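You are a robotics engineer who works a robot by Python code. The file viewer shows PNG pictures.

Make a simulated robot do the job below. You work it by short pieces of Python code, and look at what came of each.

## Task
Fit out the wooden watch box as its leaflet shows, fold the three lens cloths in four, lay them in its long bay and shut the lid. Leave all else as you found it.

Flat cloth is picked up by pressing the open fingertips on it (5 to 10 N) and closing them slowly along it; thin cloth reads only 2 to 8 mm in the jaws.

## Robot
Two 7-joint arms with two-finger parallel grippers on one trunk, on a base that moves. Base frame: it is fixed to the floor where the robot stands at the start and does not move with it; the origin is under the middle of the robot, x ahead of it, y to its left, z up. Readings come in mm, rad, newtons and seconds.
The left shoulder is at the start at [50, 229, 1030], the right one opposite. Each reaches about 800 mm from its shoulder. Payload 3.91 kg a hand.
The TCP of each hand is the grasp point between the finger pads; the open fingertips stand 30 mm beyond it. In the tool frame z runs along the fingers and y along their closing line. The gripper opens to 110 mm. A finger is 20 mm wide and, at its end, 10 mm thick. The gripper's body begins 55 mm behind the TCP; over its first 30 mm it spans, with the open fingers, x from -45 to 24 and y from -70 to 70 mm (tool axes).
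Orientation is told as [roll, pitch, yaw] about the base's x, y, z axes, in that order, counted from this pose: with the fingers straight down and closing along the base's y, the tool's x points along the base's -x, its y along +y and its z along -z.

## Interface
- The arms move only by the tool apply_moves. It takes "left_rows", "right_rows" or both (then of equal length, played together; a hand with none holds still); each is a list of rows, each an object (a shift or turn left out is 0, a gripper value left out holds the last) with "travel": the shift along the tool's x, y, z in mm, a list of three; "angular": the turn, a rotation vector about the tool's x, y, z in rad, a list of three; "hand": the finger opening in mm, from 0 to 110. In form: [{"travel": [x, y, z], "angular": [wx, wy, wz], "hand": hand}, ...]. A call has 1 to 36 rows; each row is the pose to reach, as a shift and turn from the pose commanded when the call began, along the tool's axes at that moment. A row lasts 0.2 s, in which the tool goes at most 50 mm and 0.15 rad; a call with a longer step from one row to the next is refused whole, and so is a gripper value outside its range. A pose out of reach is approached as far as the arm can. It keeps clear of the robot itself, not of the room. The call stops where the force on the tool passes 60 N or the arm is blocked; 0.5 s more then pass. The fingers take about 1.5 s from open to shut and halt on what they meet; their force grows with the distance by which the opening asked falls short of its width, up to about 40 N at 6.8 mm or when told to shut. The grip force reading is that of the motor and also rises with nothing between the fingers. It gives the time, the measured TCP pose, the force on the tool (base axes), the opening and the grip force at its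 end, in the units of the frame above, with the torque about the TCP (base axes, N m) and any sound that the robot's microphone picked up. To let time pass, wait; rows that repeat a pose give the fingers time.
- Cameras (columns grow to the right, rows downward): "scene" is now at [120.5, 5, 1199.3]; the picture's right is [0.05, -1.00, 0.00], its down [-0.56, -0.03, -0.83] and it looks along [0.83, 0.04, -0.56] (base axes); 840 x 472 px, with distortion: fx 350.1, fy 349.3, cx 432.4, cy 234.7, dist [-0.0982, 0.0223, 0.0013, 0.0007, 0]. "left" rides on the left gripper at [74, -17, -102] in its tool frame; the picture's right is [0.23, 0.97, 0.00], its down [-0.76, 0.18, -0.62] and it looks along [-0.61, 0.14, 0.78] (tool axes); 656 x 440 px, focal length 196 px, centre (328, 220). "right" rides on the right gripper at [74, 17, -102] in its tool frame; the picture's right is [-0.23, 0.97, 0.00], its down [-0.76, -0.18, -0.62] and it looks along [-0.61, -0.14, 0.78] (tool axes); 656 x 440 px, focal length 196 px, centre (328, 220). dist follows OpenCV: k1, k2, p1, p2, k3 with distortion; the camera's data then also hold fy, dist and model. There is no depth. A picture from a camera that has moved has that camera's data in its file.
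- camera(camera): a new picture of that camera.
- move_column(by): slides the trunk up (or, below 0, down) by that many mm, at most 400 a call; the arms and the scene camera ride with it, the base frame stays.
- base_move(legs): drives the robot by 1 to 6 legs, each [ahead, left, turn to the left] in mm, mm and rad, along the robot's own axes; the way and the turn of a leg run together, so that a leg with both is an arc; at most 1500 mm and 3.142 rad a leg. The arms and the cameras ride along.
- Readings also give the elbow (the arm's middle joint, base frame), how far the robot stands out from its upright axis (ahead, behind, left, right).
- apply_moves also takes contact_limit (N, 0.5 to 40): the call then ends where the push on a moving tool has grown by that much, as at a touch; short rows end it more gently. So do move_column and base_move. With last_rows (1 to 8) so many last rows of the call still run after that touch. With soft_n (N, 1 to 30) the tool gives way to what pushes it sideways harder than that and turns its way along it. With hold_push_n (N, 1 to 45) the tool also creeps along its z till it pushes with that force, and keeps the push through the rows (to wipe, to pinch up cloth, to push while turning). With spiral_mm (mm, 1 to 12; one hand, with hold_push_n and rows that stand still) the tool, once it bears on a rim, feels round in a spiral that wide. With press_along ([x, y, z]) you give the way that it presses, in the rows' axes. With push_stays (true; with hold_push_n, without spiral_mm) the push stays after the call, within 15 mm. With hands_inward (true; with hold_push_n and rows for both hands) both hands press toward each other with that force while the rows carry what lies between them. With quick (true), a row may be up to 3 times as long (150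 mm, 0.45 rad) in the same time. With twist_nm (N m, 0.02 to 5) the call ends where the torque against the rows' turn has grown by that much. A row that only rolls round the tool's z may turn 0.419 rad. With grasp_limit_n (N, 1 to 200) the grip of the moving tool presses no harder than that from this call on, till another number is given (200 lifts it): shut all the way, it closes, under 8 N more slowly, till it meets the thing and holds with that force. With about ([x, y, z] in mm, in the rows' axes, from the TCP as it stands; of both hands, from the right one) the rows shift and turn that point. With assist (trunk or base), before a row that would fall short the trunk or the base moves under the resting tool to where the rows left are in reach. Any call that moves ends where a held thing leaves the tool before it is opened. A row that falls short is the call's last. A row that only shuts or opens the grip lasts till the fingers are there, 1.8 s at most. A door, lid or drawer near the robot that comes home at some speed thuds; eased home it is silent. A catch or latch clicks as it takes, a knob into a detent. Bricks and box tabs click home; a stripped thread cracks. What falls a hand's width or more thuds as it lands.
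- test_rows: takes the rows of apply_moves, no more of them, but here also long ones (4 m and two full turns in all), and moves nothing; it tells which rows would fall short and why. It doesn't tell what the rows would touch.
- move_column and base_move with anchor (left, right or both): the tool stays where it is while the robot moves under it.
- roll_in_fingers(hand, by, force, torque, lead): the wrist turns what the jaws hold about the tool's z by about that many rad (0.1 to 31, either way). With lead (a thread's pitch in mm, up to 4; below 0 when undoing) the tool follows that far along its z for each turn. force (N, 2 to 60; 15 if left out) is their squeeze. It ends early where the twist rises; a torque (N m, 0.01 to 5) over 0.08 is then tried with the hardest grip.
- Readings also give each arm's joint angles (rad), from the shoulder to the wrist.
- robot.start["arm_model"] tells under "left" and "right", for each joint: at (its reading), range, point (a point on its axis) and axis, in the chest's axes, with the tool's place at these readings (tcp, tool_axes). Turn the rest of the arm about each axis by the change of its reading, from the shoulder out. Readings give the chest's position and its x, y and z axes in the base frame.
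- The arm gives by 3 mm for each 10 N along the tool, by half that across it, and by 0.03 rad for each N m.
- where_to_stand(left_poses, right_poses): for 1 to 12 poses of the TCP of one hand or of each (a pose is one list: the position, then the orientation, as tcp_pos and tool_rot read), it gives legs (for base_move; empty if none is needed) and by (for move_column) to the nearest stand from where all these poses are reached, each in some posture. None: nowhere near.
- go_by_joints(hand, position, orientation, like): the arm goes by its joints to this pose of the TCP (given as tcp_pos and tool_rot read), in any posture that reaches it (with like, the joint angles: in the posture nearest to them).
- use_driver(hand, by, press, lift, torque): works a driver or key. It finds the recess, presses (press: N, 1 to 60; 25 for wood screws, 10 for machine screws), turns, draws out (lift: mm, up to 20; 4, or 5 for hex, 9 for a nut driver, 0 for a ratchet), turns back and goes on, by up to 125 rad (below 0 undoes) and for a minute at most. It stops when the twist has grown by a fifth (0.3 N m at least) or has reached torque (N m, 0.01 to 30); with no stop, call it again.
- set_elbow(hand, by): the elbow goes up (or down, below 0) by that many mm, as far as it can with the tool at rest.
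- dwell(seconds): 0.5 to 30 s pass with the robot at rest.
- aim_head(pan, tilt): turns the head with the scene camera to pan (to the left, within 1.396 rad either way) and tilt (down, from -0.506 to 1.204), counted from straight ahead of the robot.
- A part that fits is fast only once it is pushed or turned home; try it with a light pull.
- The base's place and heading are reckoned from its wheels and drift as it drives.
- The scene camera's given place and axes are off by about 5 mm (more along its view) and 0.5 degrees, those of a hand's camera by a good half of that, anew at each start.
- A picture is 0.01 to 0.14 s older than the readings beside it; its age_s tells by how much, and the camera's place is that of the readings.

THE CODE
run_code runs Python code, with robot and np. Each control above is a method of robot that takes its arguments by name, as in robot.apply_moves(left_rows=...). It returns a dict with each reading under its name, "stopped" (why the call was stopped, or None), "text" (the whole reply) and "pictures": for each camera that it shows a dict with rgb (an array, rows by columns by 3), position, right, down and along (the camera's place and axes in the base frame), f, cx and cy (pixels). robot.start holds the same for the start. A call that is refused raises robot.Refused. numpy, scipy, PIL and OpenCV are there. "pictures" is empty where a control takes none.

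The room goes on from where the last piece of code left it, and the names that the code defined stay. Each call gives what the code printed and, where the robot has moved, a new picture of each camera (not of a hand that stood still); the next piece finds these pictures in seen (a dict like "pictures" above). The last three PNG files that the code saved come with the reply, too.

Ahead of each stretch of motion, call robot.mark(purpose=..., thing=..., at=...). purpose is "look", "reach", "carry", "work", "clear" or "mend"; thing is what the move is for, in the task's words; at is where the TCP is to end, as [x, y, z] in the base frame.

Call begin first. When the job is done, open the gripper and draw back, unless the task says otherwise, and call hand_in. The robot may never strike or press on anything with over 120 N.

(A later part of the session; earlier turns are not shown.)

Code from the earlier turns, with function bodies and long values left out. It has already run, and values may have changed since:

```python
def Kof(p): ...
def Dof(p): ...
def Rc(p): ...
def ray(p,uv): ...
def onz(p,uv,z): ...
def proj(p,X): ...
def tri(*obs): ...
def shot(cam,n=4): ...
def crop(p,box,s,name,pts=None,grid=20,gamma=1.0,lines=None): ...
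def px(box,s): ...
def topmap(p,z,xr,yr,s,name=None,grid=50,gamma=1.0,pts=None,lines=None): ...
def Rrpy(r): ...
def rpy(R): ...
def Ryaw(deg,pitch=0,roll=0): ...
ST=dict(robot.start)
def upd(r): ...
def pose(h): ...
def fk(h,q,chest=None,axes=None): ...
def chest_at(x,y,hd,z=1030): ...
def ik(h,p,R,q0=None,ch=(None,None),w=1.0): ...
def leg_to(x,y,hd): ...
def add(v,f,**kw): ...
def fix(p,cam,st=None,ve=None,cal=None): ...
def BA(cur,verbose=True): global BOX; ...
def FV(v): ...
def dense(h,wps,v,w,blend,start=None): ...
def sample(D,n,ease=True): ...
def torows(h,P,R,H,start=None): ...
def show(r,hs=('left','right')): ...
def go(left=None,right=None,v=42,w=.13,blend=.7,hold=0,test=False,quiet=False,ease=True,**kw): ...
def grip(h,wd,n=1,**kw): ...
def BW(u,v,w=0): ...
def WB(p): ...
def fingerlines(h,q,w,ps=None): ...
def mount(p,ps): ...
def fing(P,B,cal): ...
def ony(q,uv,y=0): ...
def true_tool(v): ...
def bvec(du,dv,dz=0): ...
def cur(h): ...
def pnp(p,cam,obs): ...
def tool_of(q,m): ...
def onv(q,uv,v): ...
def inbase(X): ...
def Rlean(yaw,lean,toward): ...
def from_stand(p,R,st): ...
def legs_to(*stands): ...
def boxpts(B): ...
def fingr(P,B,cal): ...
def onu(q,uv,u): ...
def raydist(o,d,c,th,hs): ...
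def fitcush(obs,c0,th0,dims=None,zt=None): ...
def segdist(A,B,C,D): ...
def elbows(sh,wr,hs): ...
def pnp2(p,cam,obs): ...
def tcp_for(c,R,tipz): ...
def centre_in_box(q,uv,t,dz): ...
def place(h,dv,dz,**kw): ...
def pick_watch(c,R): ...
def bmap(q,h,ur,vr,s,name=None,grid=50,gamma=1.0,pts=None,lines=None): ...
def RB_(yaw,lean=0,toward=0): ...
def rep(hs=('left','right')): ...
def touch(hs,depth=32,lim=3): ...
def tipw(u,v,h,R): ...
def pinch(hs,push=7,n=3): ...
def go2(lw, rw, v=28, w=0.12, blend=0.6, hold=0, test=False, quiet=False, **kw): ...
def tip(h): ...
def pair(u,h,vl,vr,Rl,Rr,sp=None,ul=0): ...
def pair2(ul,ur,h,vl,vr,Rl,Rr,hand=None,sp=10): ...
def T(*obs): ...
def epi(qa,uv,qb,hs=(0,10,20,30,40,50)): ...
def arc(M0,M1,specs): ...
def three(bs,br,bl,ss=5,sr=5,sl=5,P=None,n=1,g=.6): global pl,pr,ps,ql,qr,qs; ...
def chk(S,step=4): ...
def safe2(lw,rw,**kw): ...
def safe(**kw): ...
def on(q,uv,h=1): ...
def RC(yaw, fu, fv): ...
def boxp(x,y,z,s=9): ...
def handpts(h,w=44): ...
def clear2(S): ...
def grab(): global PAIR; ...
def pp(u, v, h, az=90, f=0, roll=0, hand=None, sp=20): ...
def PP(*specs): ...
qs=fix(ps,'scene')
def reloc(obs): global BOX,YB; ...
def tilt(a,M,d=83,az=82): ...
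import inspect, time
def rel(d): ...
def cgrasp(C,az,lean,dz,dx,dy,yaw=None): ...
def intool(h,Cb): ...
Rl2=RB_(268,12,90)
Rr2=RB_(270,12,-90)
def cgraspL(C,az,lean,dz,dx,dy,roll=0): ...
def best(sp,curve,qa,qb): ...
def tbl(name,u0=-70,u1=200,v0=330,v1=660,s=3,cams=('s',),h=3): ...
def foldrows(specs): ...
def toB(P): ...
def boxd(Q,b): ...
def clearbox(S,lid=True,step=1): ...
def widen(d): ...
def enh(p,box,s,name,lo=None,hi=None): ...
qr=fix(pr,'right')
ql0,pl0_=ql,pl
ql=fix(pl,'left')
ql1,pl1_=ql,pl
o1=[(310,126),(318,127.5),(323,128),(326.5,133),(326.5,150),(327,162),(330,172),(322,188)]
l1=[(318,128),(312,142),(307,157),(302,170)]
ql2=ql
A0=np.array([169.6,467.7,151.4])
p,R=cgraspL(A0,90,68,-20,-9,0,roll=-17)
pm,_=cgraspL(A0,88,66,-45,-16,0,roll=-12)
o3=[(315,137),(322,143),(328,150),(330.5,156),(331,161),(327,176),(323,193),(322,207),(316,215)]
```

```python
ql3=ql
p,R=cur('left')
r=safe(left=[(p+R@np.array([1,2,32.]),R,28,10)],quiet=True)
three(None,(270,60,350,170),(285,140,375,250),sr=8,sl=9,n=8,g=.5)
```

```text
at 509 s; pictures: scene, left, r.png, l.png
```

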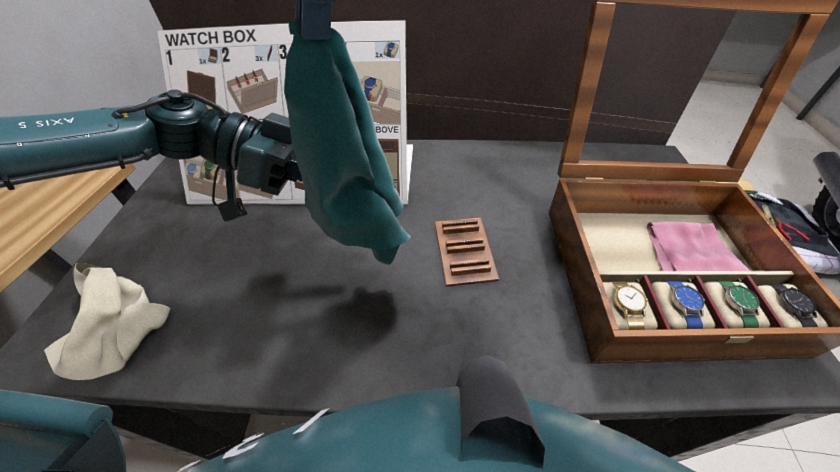

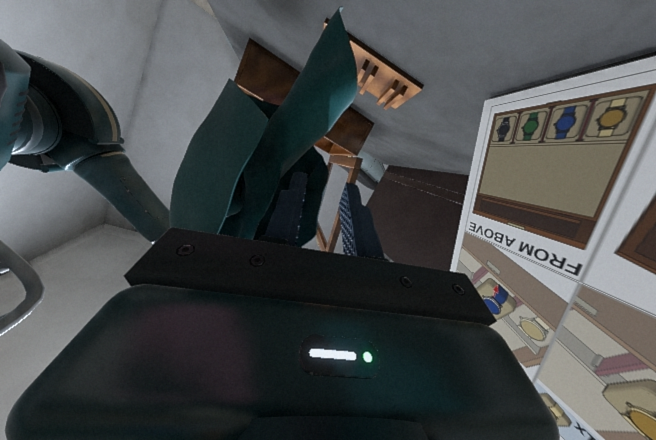

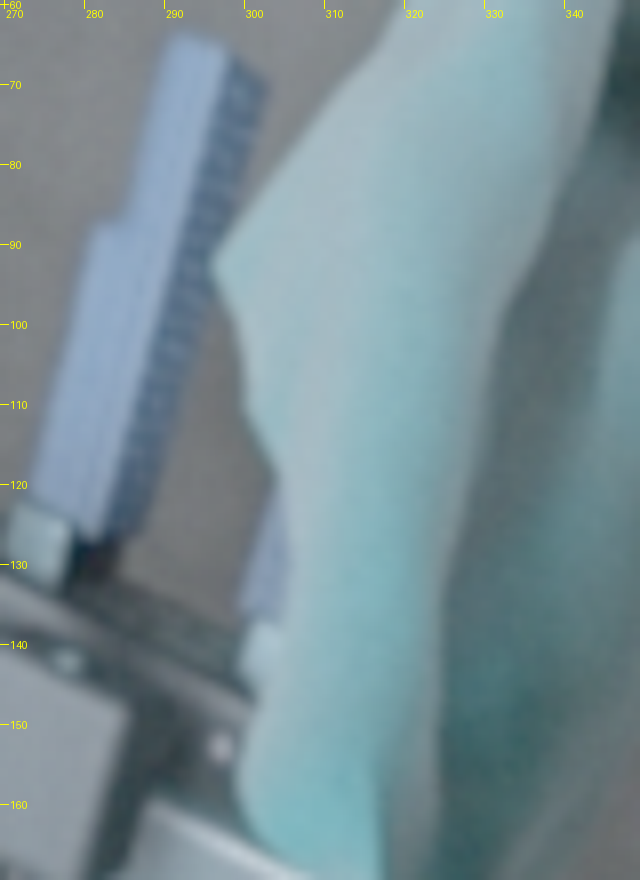

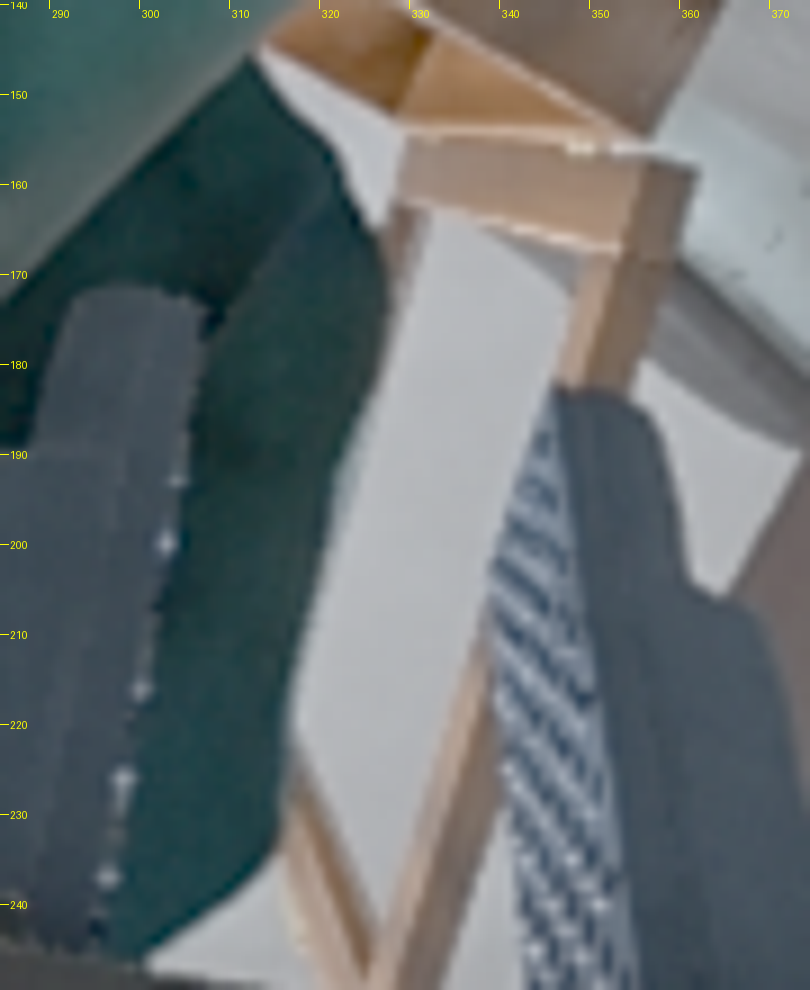

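```python
for obs in [((ql2,(329,116)),(ql,(321.5,193))),((ql2,(334.5,150)),(ql,(315,233.5)),(ql3,(321,208.5)),(qr,(296,92)))]:
    X,e=T(*obs);print(X,e,intool('left',X))
o4=[(322,157),(327,168),(327.5,177),(322,191),(318,210),(315.5,225),(315,234)]
for s in [(329,116),(330,130),(332,113)]:
    X,e,l=best(s,o4,ql2,ql);print(s,l,X,e,intool('left',X))
```

```text
[170.  472.6 153.9] [0.9 0.9] [  6.4  -1.  -17. ]
[180.7 469.7 184.1] [1.8 1.3 0.6 1.1] [-24.5   0.9 -25.7]
(329, 116) [323.  188.3] [169.7 468.2 151.7] 0.1 [  6.8  -1.2 -12.1]
(330, 130) [318.8 206.2] [173.2 466.5 164.7] 0.1 [ -6.3  -1.5 -15.4]
(332, 113) [326.  180.9] [170.8 461.7 146.3] 0.1 [ 8.9  0.6 -4. ]
at 509 s; pictures: none, as the robot has not moved
```

```python
p,R=cur('left')
r=go(left=[(p+R@np.array([-1,-1,3.]),R,0,2)],hold=3,ease=False)
if 1<ST['left_gripper_width']<3.5:
    Rs=[RB_(165,16,260),RB_(205,15,263),RB_(240,13,267),Rr2];Ps=[(120,448,338),(117,432,320),(112,410,298),(108,390,275)]
    Ls=[RB_(270,58,90),RB_(270,45,90),RB_(269,28,90),Rl2];Pl=[(166,490,168),(152,530,192),(130,570,232),(108,600,275)]
    lw=[(tipw(*a,b),b,0,22) for a,b in zip(Pl,Ls)];rw=[(tipw(*a,b),b,0,22) for a,b in zip(Ps,Rs)]
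    S=go2(lw,rw,w=.14,test=True);chk(S,8);print(clear2(S))
    robot.mark(purpose='work',thing='teal lens cloth',at=list(lw[-1][0]))
    r=safe2(lw,rw,w=.14,hold=6)
three((100,40,440,330),(220,0,420,220),None,ss=3,sr=4)
```

```text
t 510.5 stopped: None
  left [758.2, 365.8, 913.3] [-35.3 -62.5 -59.8] F [-1.4, 0.5, 1.1] T [0.1, -0.05, 0.24] w 1.8 g 39.9 q [ 1.87  1.15 -2.1   1.87 -0.23  0.76  1.86] el [591.1, 756.0, 1067.0]
   ["left joints allow a turn about the tool's z of: [5.236, -1.396]", 'stops so far: 1']
20 rows; every row is in reach
left 0 [172. 455. 155.] [ 1.89  1.15 -2.11  1.87 -0.25  0.78  1.86] 0.0 [-51. 842. 320.]
left 8 [157. 516. 184.] [ 2.17  1.25 -2.14  1.91 -0.65  1.03  2.02] 0.0 [-87. 858. 339.]
left 16 [120. 583. 250.] [ 2.51  1.19 -2.12  1.92 -0.89  1.52  2.34] 0.0 [-102.  852.  385.]
left -1 [108. 600. 275.] [ 2.59  1.13 -2.11  1.91 -0.92  1.67  2.38] 0.0 [-102.  843.  405.]
right 0 [120. 454. 351.] [ 2.14 -0.04 -1.39  1.18 -1.05  1.62  2.16] 0.0 [  7. 132. 455.]
right 8 [118. 438. 326.] [ 2.02  0.01 -1.3   1.29 -1.16  1.67  1.14] 0.0 [ 25. 115. 424.]
right 16 [110. 401. 288.] [ 1.88  0.1  -1.24  1.46 -1.25  1.74  0.12] 0.0 [ 39.  85. 386.]
right -1 [108. 390. 275.] [ 1.84  0.13 -1.22  1.52 -1.27  1.75 -0.16] 0.0 [ 42.  76. 373.]
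sep [202, 197, 192, 187, 183, 179, 174, 170, 167, 165, 164, 163, 163, 166, 172, 178, 186, 196, 205, 210]
[117, 116, 115, 116, 117, 117, 116, 116, 116, 117, 119, 122, 128, 136, 138, 128, 121, 116, 115, 114]
t 516.0 stopped: None
  left [712.0, 501.7, 1052.8] [   0.6  -12.1 -100.4] F [0.0, -0.3, 0.6] T [-0.04, 0.03, 0.03] w 1.8 g 39.8 q [ 2.58  1.14 -2.09  1.91 -0.92  1.68  2.38] el [539.0, 766.9, 1151.0]
  right [682.9, 279.9, 1049.6] [ -0.1  12.1 -98.1] F [0.2, 0.6, 0.3] T [0.03, 0.03, -0.04] w 2.0 g 36.5 q [ 1.83  0.13 -1.22  1.52 -1.28  1.75 -0.17] el [573.0, -15.1, 1118.1]
   ["left joints allow a turn about the tool's z of: [5.411, -0.698]", "right joints allow a turn about the tool's z of: [4.014, -2.793]", 'stops so far: 1']
at 516 s; pictures: scene, right, left, s.png, r.png
```

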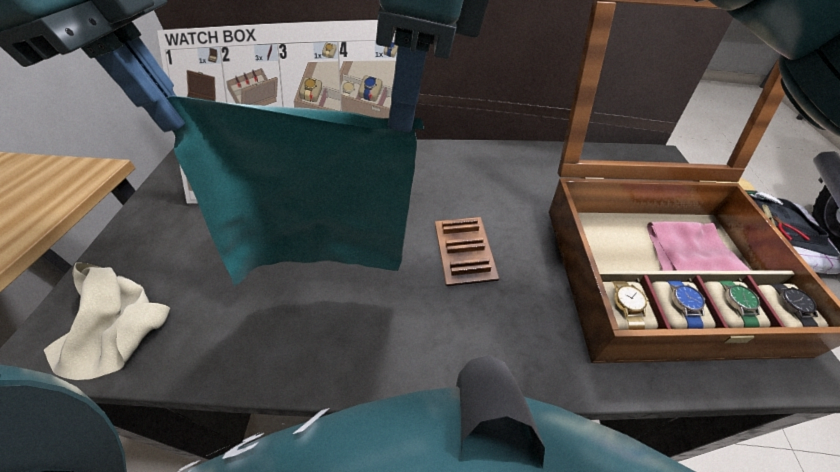

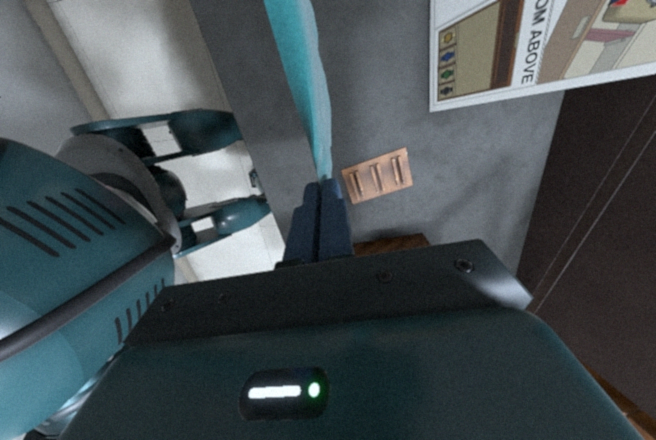

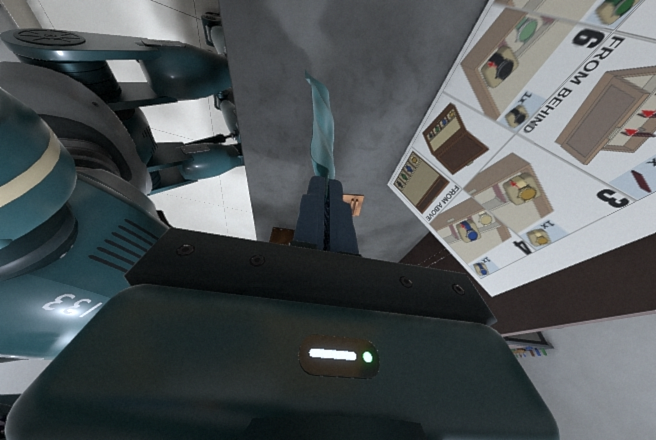

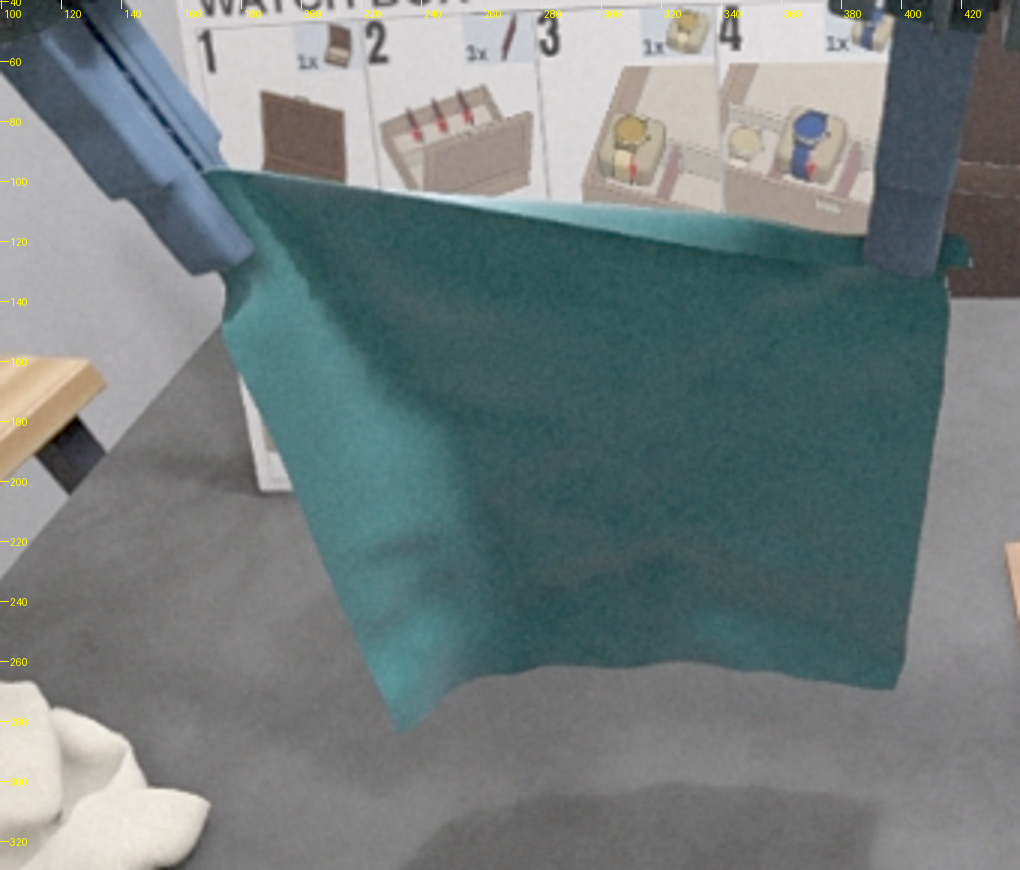

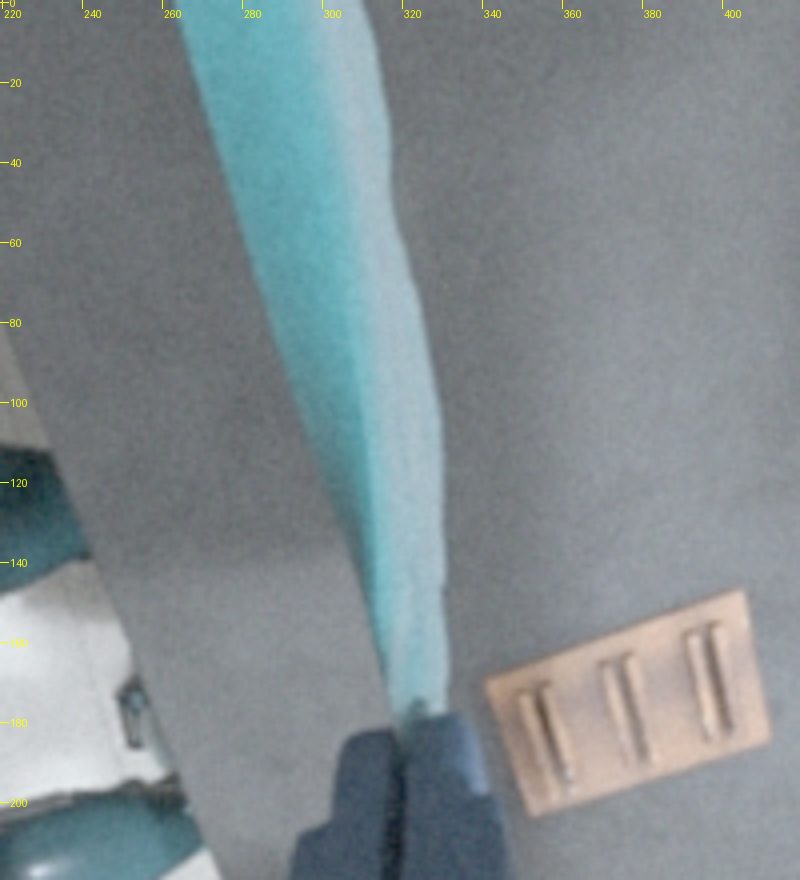

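```python
time.sleep(1)
three((200,200,430,310),None,(280,50,370,200),ss=4.5,sl=6,n=4)
print(T((qs,(233,282)),(ql,(306,73))))
for s in [(233,282),(255,266),(285,261),(325,260),(365,265),(398,269)]: print(s,on(qs,s,55))
rep()
```

```text
(array([ 69.5, 617.2,  71.2]), array([1.3, 1.3]))
(233, 282) [ 79.2 629.5  55. ]
(255, 266) [106.3 608.   55. ]
(285, 261) [115.7 567.6  55. ]
(325, 260) [118.3 511.4  55. ]
(365, 265) [110.6 454.7  55. ]
(398, 269) [104.5 409.5  55. ]
left box [107.1 606.7 303.9] yaw 267.7 w 1.8 F [0.0, -0.3, 0.6] el [-102.  845.  402.]
right box [109.8 383.  300.7] yaw 270.1 w 2.0 F [0.2, 0.6, 0.3] el [ 43.  75. 369.]
at 517 s; pictures: s.png, l.png
```

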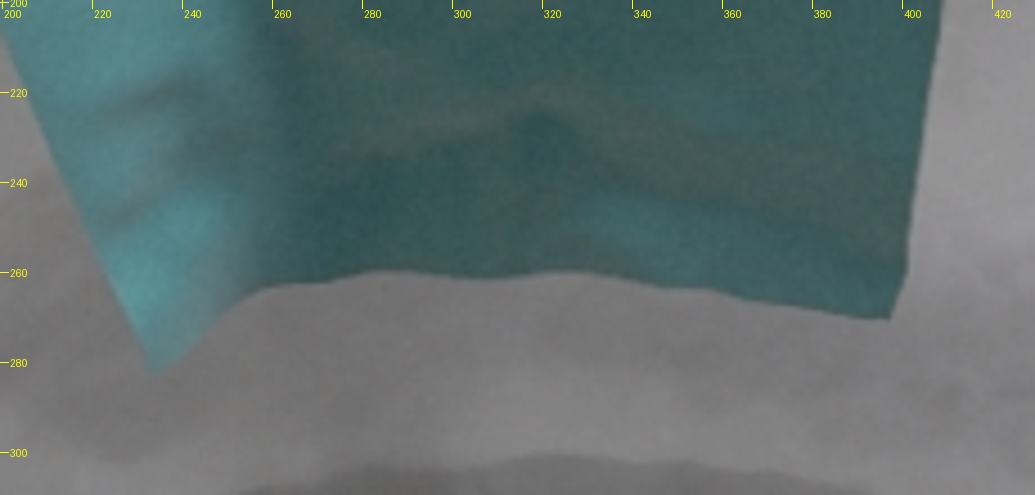

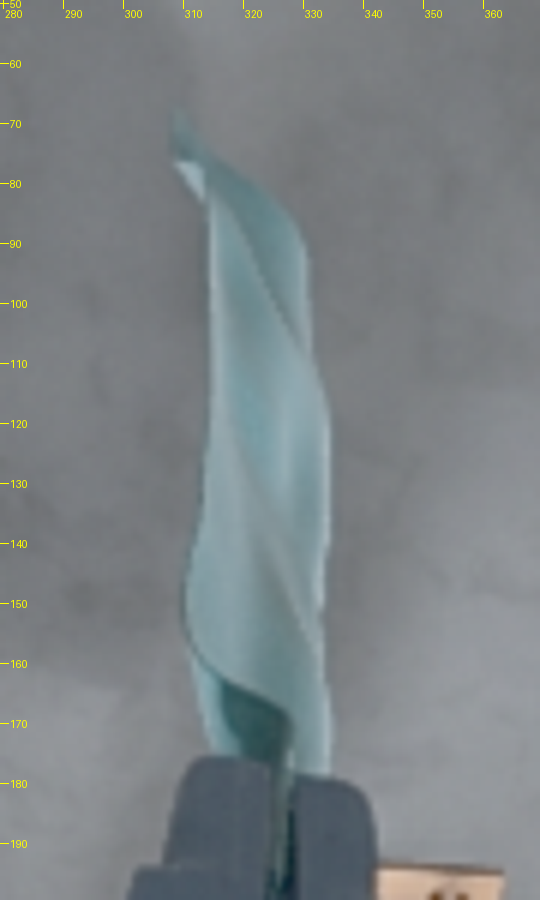

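```python
vl,vr=606,393
path=[(45,258,9),(30,238,6),(26,218,7),(31,198,8),(70,175,12),(162,94,14)]
W=[pair2(u,u,h,vl,vr,Rl2,Rr2,0,sp) for u,h,sp in path]
lw=[w[0] for w in W];rw=[w[1] for w in W]
robot.mark(purpose='work',thing='teal lens cloth',at=list(lw[-1][0]))
r=safe2(lw,rw,hold=1)
rep()
three((150,170,450,380),None,None,ss=3.4,n=3)
tbl('t.png',-10,200,350,670,2.5,('l','r'))
```

```text
t 523.5 stopped: None
  left [767.2, 499.6, 871.3] [   0.5  -12.  -100.4] F [-0.4, -0.8, 0.5] T [-0.05, -0.01, 0.03] w 1.8 g 39.7 q [ 2.15  1.16 -2.2   1.92 -1.23  1.27  2.27] el [576.1, 761.9, 1100.1]
  right [735.3, 275.8, 868.6] [ -0.1  12.  -98.2] F [0.3, 1.0, 0.7] T [0.05, 0.02, -0.05] w 2.0 g 36.7 q [ 1.53  0.15 -1.45  1.51 -1.55  1.48 -0.31] el [581.9, -23.1, 1022.9]
   ["left joints allow a turn about the tool's z of: [5.236, -0.698]", "right joints allow a turn about the tool's z of: [3.316, -2.618]", 'stops so far: 1']
left box [162.1 612.4 122.4] yaw 267.7 w 1.8 F [-0.4, -0.8, 0.5] el [-64. 845. 351.]
right box [162.3 386.4 119.7] yaw 270.0 w 2.0 F [0.3, 1.0, 0.7] el [ 53.  69. 274.]
at 524 s; pictures: scene, right, left, s.png, t.png
```

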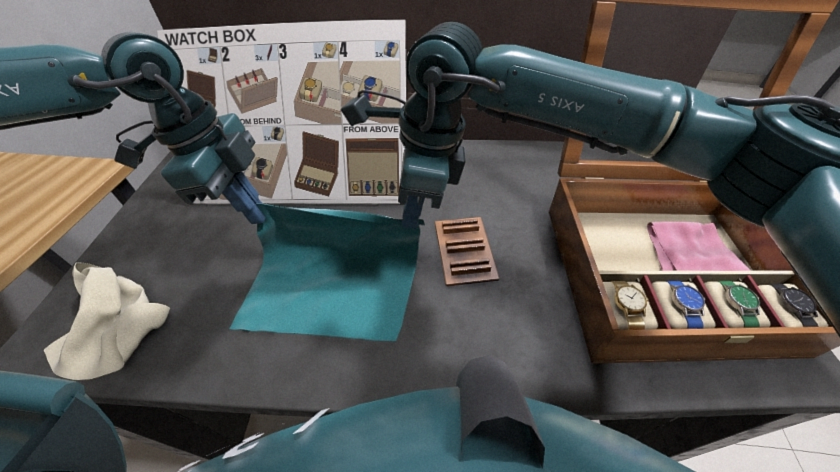

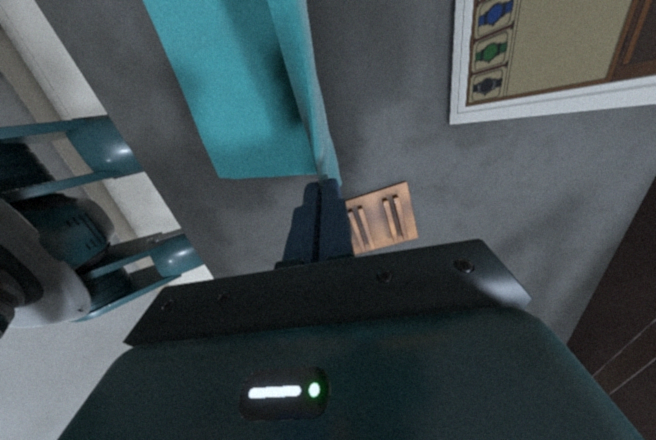

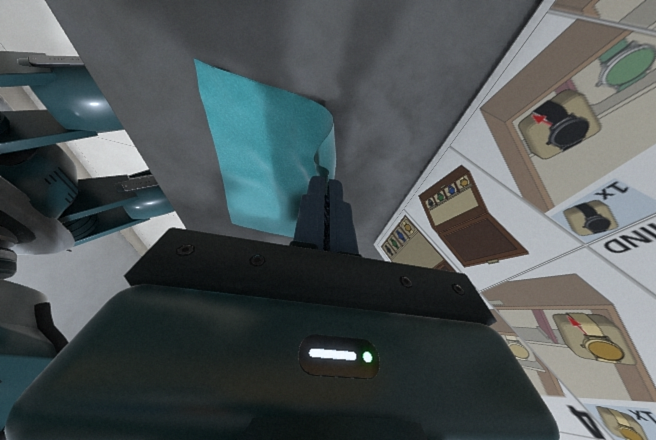

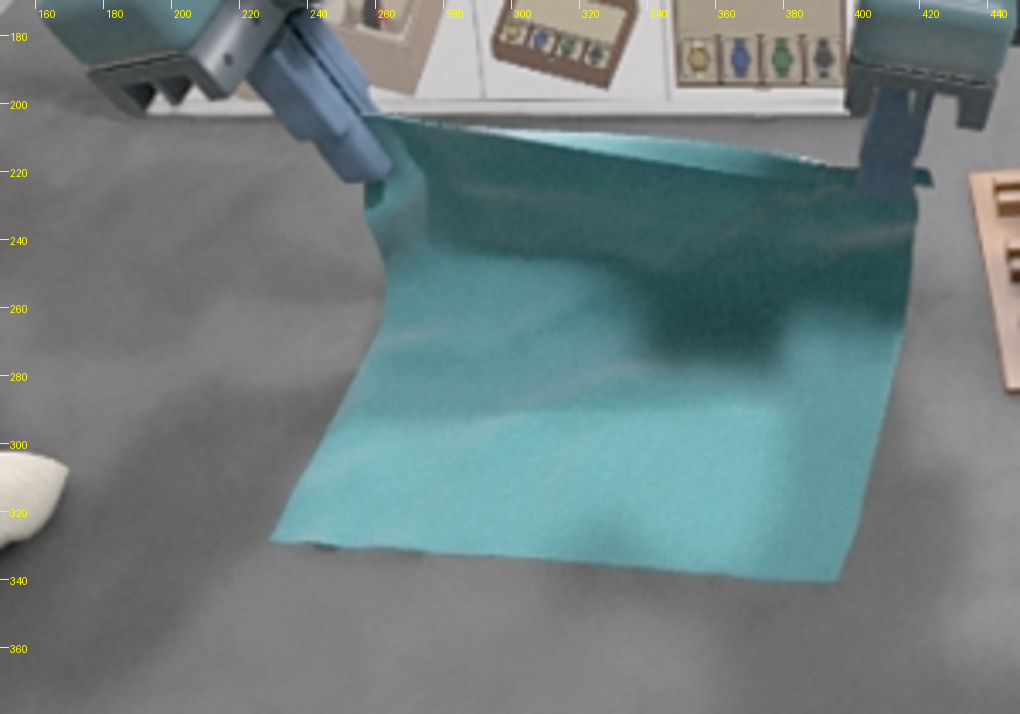

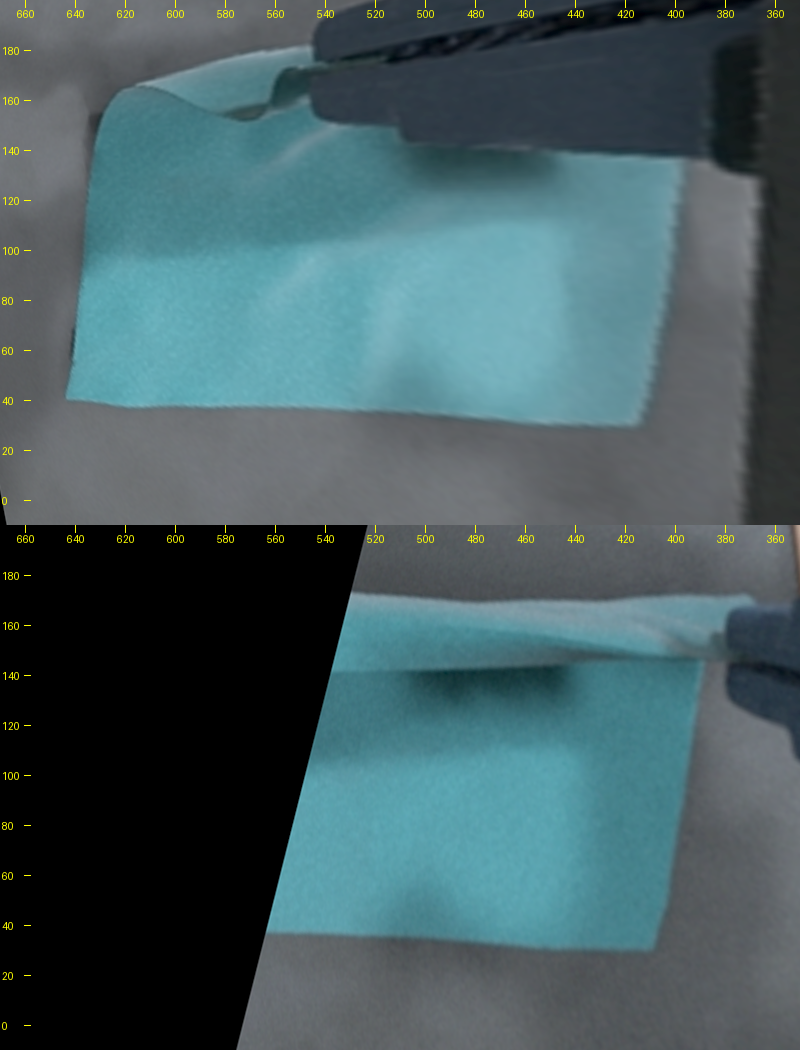

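```python
lw,rw=foldrows([(139,134,87,-5,616,404,12),(103,98,64,-12,627,416,12),(75,71,35,-19,634,424,10),(61,57,13,-22,636,426,7)])
robot.mark(purpose='work',thing='teal lens cloth',at=list(lw[-1][0]))
r=safe2(lw,rw,hold=1)
rep()
three((170,200,450,380),(180,0,480,260),(200,40,480,280),ss=3.6,sr=3.4,sl=3.6,n=2)
```

```text
t 527.2 stopped: None
  left [660.8, 545.6, 788.4] [  22.9  -10.8 -102.8] F [-0.5, 0.6, 0.5] T [-0.1, -0.02, -0.02] w 1.8 g 39.7 q [ 1.85  1.8  -2.17  2.51 -2.04  1.02  2.42] el [415.1, 829.0, 1009.0]
  right [624.8, 324.8, 786.0] [ 22.   11.8 -95.9] F [0.5, 0.2, 0.0] T [0.03, 0.07, 0.02] w 2.0 g 36.3 q [ 1.45  0.08 -1.74  2.04 -2.19  1.4   0.39] el [585.8, 0.0, 994.0]
   ["left joints allow a turn about the tool's z of: [5.411, -0.524]", "right joints allow a turn about the tool's z of: [3.316, -3.84]", 'stops so far: 1']
left box [ 50.2 642.8  39.5] yaw 265.4 w 1.8 F [-0.5, 0.6, 0.5] el [-233.  888.  260.]
right box [ 46.  419.2  37.1] yaw 272.3 w 2.0 F [0.5, 0.2, 0.0] el [ 54.  92. 245.]
at 527 s; pictures: scene, right, left, s.png, r.png, l.png
```

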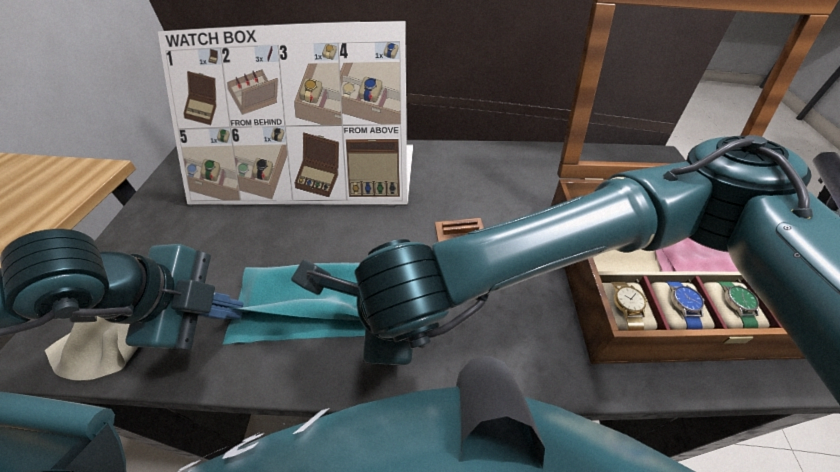

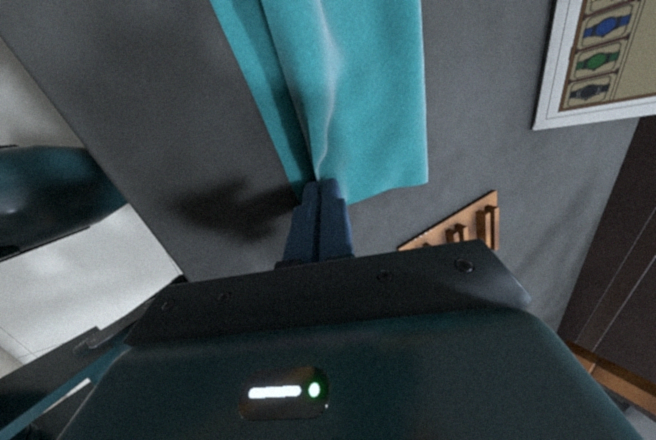

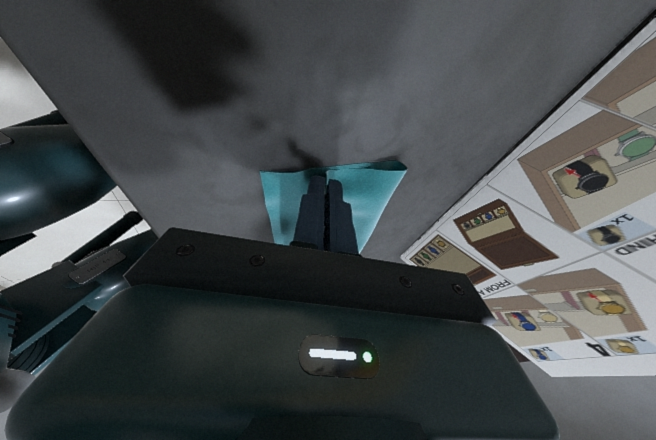

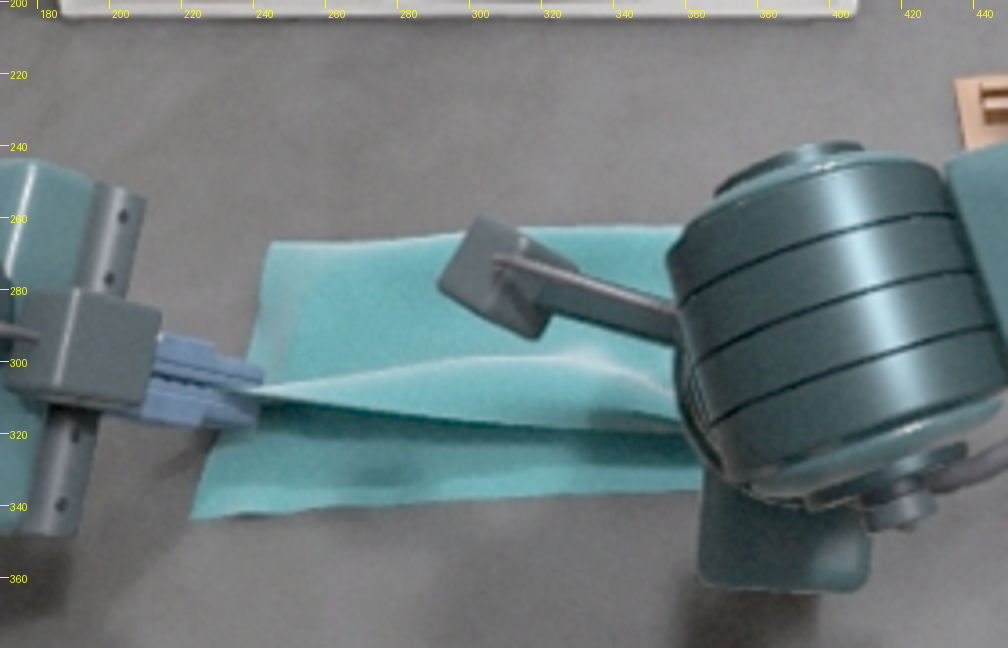

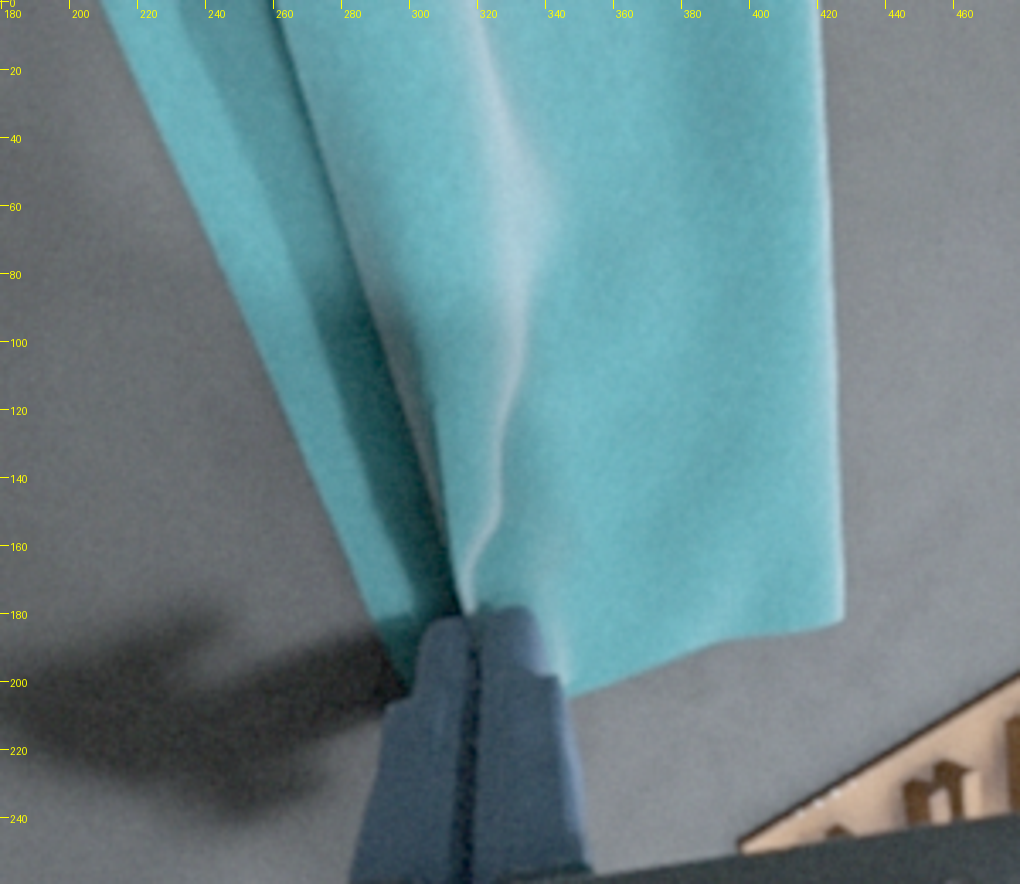

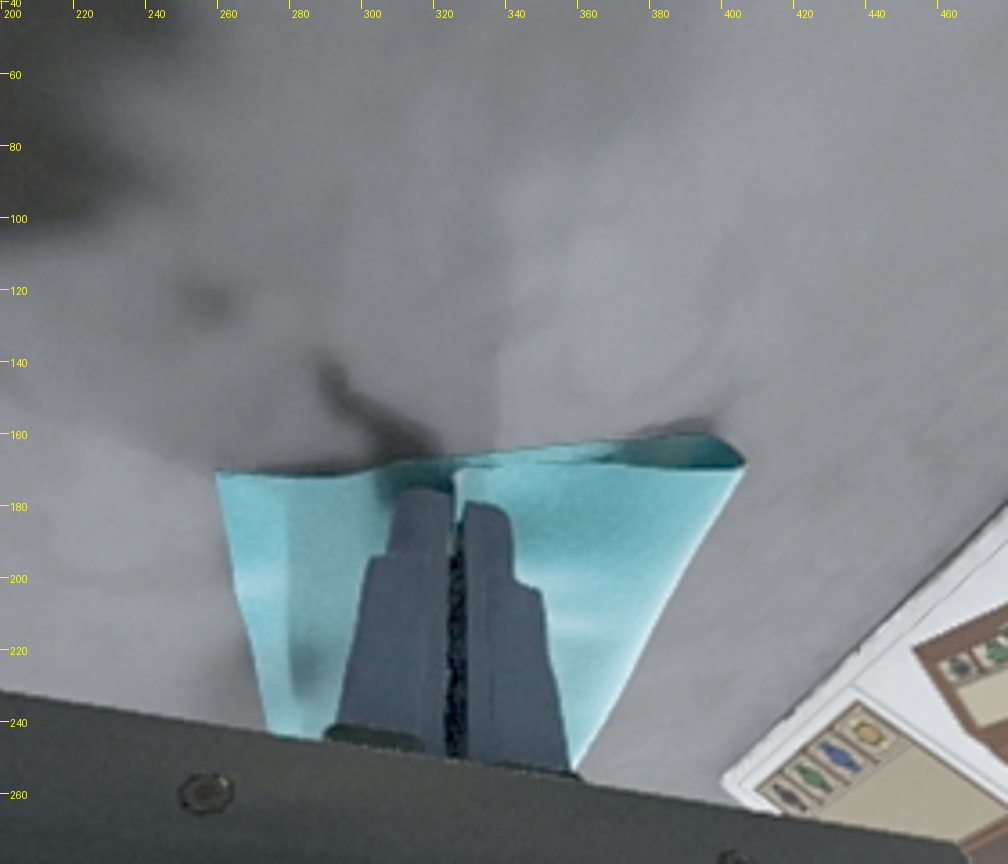

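```python
print('L bottom',on(ql,(260,170),2),on(qs,(223,343),2),'fold',on(ql,(406,168),8),on(qs,(245,267),8))
print('R edge',on(qr,(298,203),2),on(qr,(250,80),2),on(qr,(210,0),2),'fold',on(qr,(427,181),6),on(qr,(420,0),6),'side',on(qr,(348,204),4),on(qr,(390,188),4))
print(tip('left'),tip('right'))
tbl('t.png',-10,200,350,670,2.5,('l','r'))
```

```text
L bottom [ 17.2 646.9   2. ] [ 17.  644.7   2. ] fold [139.4 648.6   8. ] [140.  655.7   8. ]
R edge [ 36.1 421.3   2. ] [ 34.2 502.1   2. ] [ 29.3 537.7   2. ] fold [151.2 399.9   6. ] [152.8 520.8   6. ] side [ 74.3 406.2   4. ] [114.6 405.8   4. ]
[ 61.429 636.72   12.336] [ 56.962 425.288   9.849]
at 527 s; pictures: t.png
```

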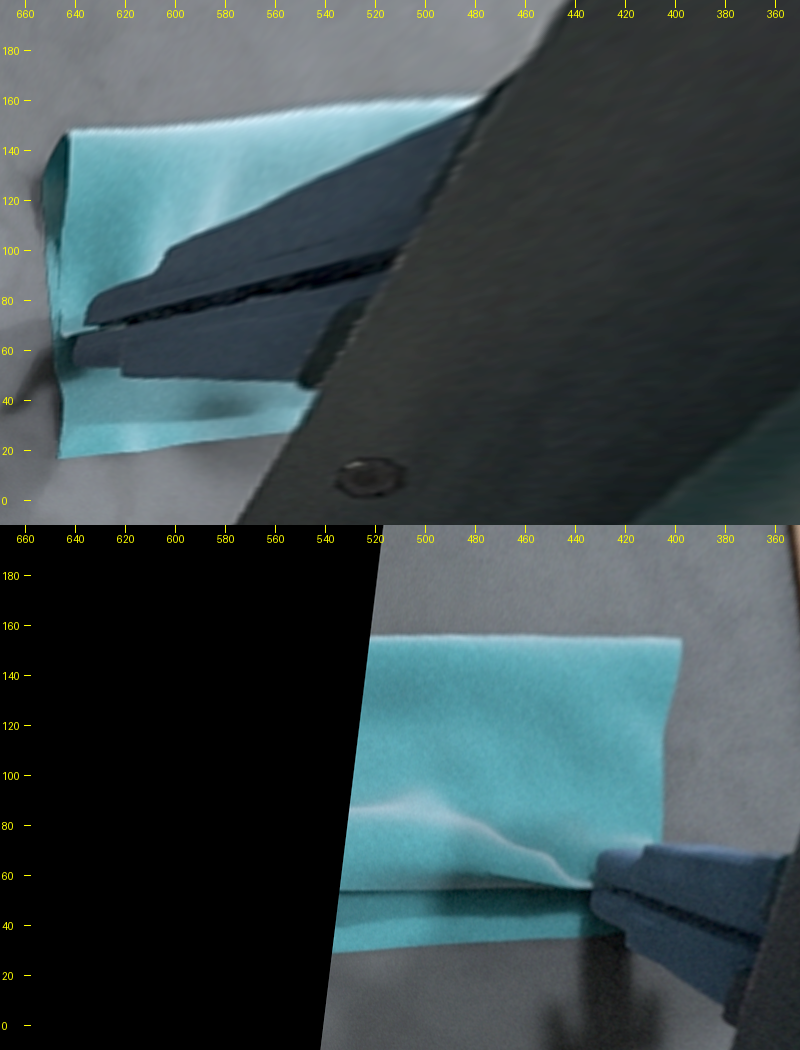

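```python
lw,rw=foldrows([(60,63,38,-20,637,427,7),(47,63,44,-20,637,428,6),(38,61,28,-21,637,428,6),(35,60,14,-22,637,428,5)])
robot.mark(purpose='mend',thing='teal lens cloth',at=list(lw[-1][0]))
S=go2(lw,rw,test=True);chk(S,4)
r=safe2(lw,rw,hold=1)
three(None,None,None,n=3)
print(tip('left'),tip('right'))
tbl('t.png',-20,190,350,670,2.5,('l','r'))
```

```text
14 rows; left hand would fall short: row 5, 6, 7, 8, 9, 10, 11, 12, 13, 14 (row 5: joint 4 at its end (1 is at the shoulder); short by 5.0 mm and 0.0 rad; the last pose is in reach with the trunk moved by 50.0 mm; with assist the robot looks for a place from which the rows are in reach)
left 0 [ 61. 636.  16.] [ 1.87  1.8  -2.16  2.49 -1.99  1.03  2.4 ] 3.4 [-232.  888.  260.]
left 4 [ 57. 637.  39.] [ 1.94  1.81 -2.1   2.49 -1.85  1.14  2.35] 6.7 [-234.  888.  256.]
left 8 [ 41. 637.  34.] [ 1.97  1.87 -2.16  2.49 -1.84  1.15  2.29] 16.9 [-249.  885.  246.]
left 12 [ 35. 637.  16.] [ 2.    1.91 -2.27  2.49 -1.93  1.09  2.26] 19.3 [-262.  882.  236.]
left -1 [ 35. 637.  14.] [ 2.06  1.94 -2.32  2.49 -1.94  1.11  2.25] 19.3 [-265.  880.  228.]
right 0 [ 58. 426.  16.] [ 1.46  0.07 -1.73  2.04 -2.18  1.41  0.38] 0.0 [ 55.  93. 248.]
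right 4 [ 63. 427.  39.] [ 1.49  0.08 -1.66  2.03 -2.08  1.42  0.33] 0.0 [ 56.  90. 260.]
right 8 [ 62. 428.  34.] [ 1.49  0.08 -1.68  2.03 -2.11  1.42  0.35] 0.0 [ 56.  92. 257.]
right 12 [ 60. 428.  16.] [ 1.46  0.07 -1.73  2.03 -2.18  1.41  0.38] 0.0 [ 55.  94. 247.]
right -1 [ 60. 428.  14.] [ 1.45  0.07 -1.73  2.03 -2.19  1.41  0.38] 0.0 [ 55.  95. 246.]
sep [210, 210, 210, 210, 210, 210, 210, 210, 210, 210, 210, 210, 210, 210]
NOT RUN 15 rows; left hand would fall short: row 5, 6, 7, 8, 9, 10, 11, 12, 13, 14, 15 (row 5: joint 4 at its end (1 is at the shoulder); short by 5.0 mm and 0.0 rad; the last pose is in reach with the trunk moved by 50.0 mm; with assist the robot looks for a place from which the rows are in reach)

[ 61.429 636.72   12.336] [ 56.962 425.288   9.849]
at 527 s; pictures: scene, t.png
```

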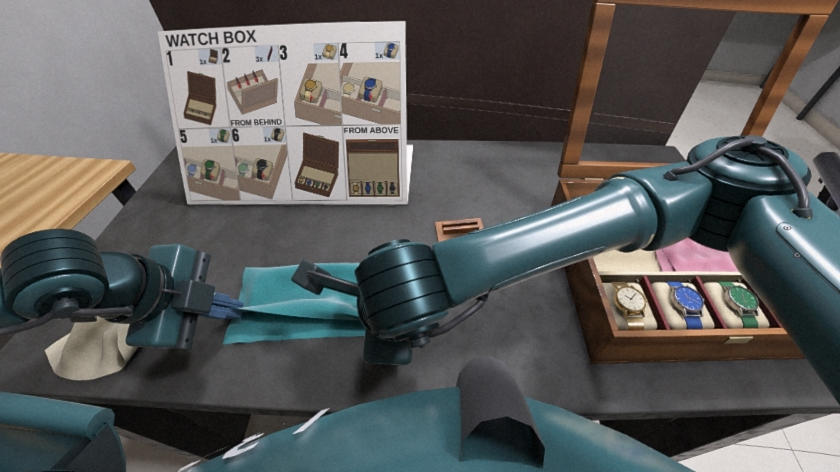

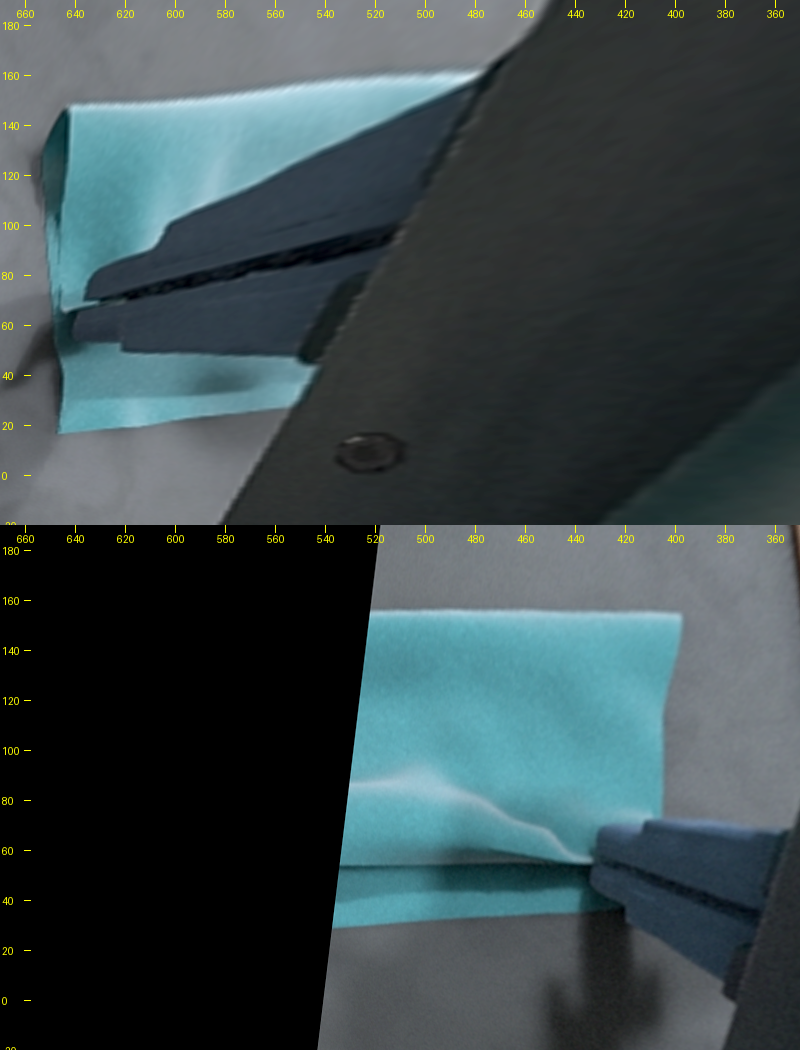

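```python
def foldrows2(specs,fv=14):
    lw=[];rw=[]
    for ul,ur,hl,hr,fl,fr,vl_,vr_,sp in specs:
        A=RC(268,fl,fv);B=RC(270,fr,-12)
        lw.append((tipw(ul,vl_,hl,A),A,0,sp));rw.append((tipw(ur,vr_,hr,B),B,0,sp))
    return lw,rw
lw,rw=foldrows2([(62,64,42,40,-15,-20,637,427,7),(49,64,48,42,-11,-20,637,428,6),(39,62,30,28,-10,-21,637,428,6),(36,60,15,15,-10,-22,637,428,5)])
r=safe2(lw,rw,hold=1)
three(None,None,None,n=3)
print(tip('left'),tip('right'))
tbl('t.png',-20,190,350,670,2.5,('l','r'))
```

```text
t 530.8 stopped: None
  left [642.1, 550.6, 791.7] [  10.8  -13.5 -101.7] F [-0.3, 0.1, 0.4] T [-0.12, -0.08, 0.01] w 1.8 g 39.6 q [ 1.83  1.77 -2.08  2.44 -1.75  1.15  2.31] el [424.1, 828.1, 1014.0]
  right [627.9, 327.4, 788.1] [ 21.8  11.7 -95.8] F [0.5, 0.8, 0.6] T [0.03, 0.08, 0.02] w 2.0 g 37.0 q [ 1.45  0.07 -1.74  2.03 -2.18  1.4   0.38] el [587.0, 2.0, 994.1]
   ["left joints allow a turn about the tool's z of: [5.236, -0.698]", "right joints allow a turn about the tool's z of: [3.316, -3.84]", 'stops so far: 1']
[ 36.183 637.902  14.127] [ 59.567 428.273  11.905]
at 531 s; pictures: scene, right, left, t.png
```

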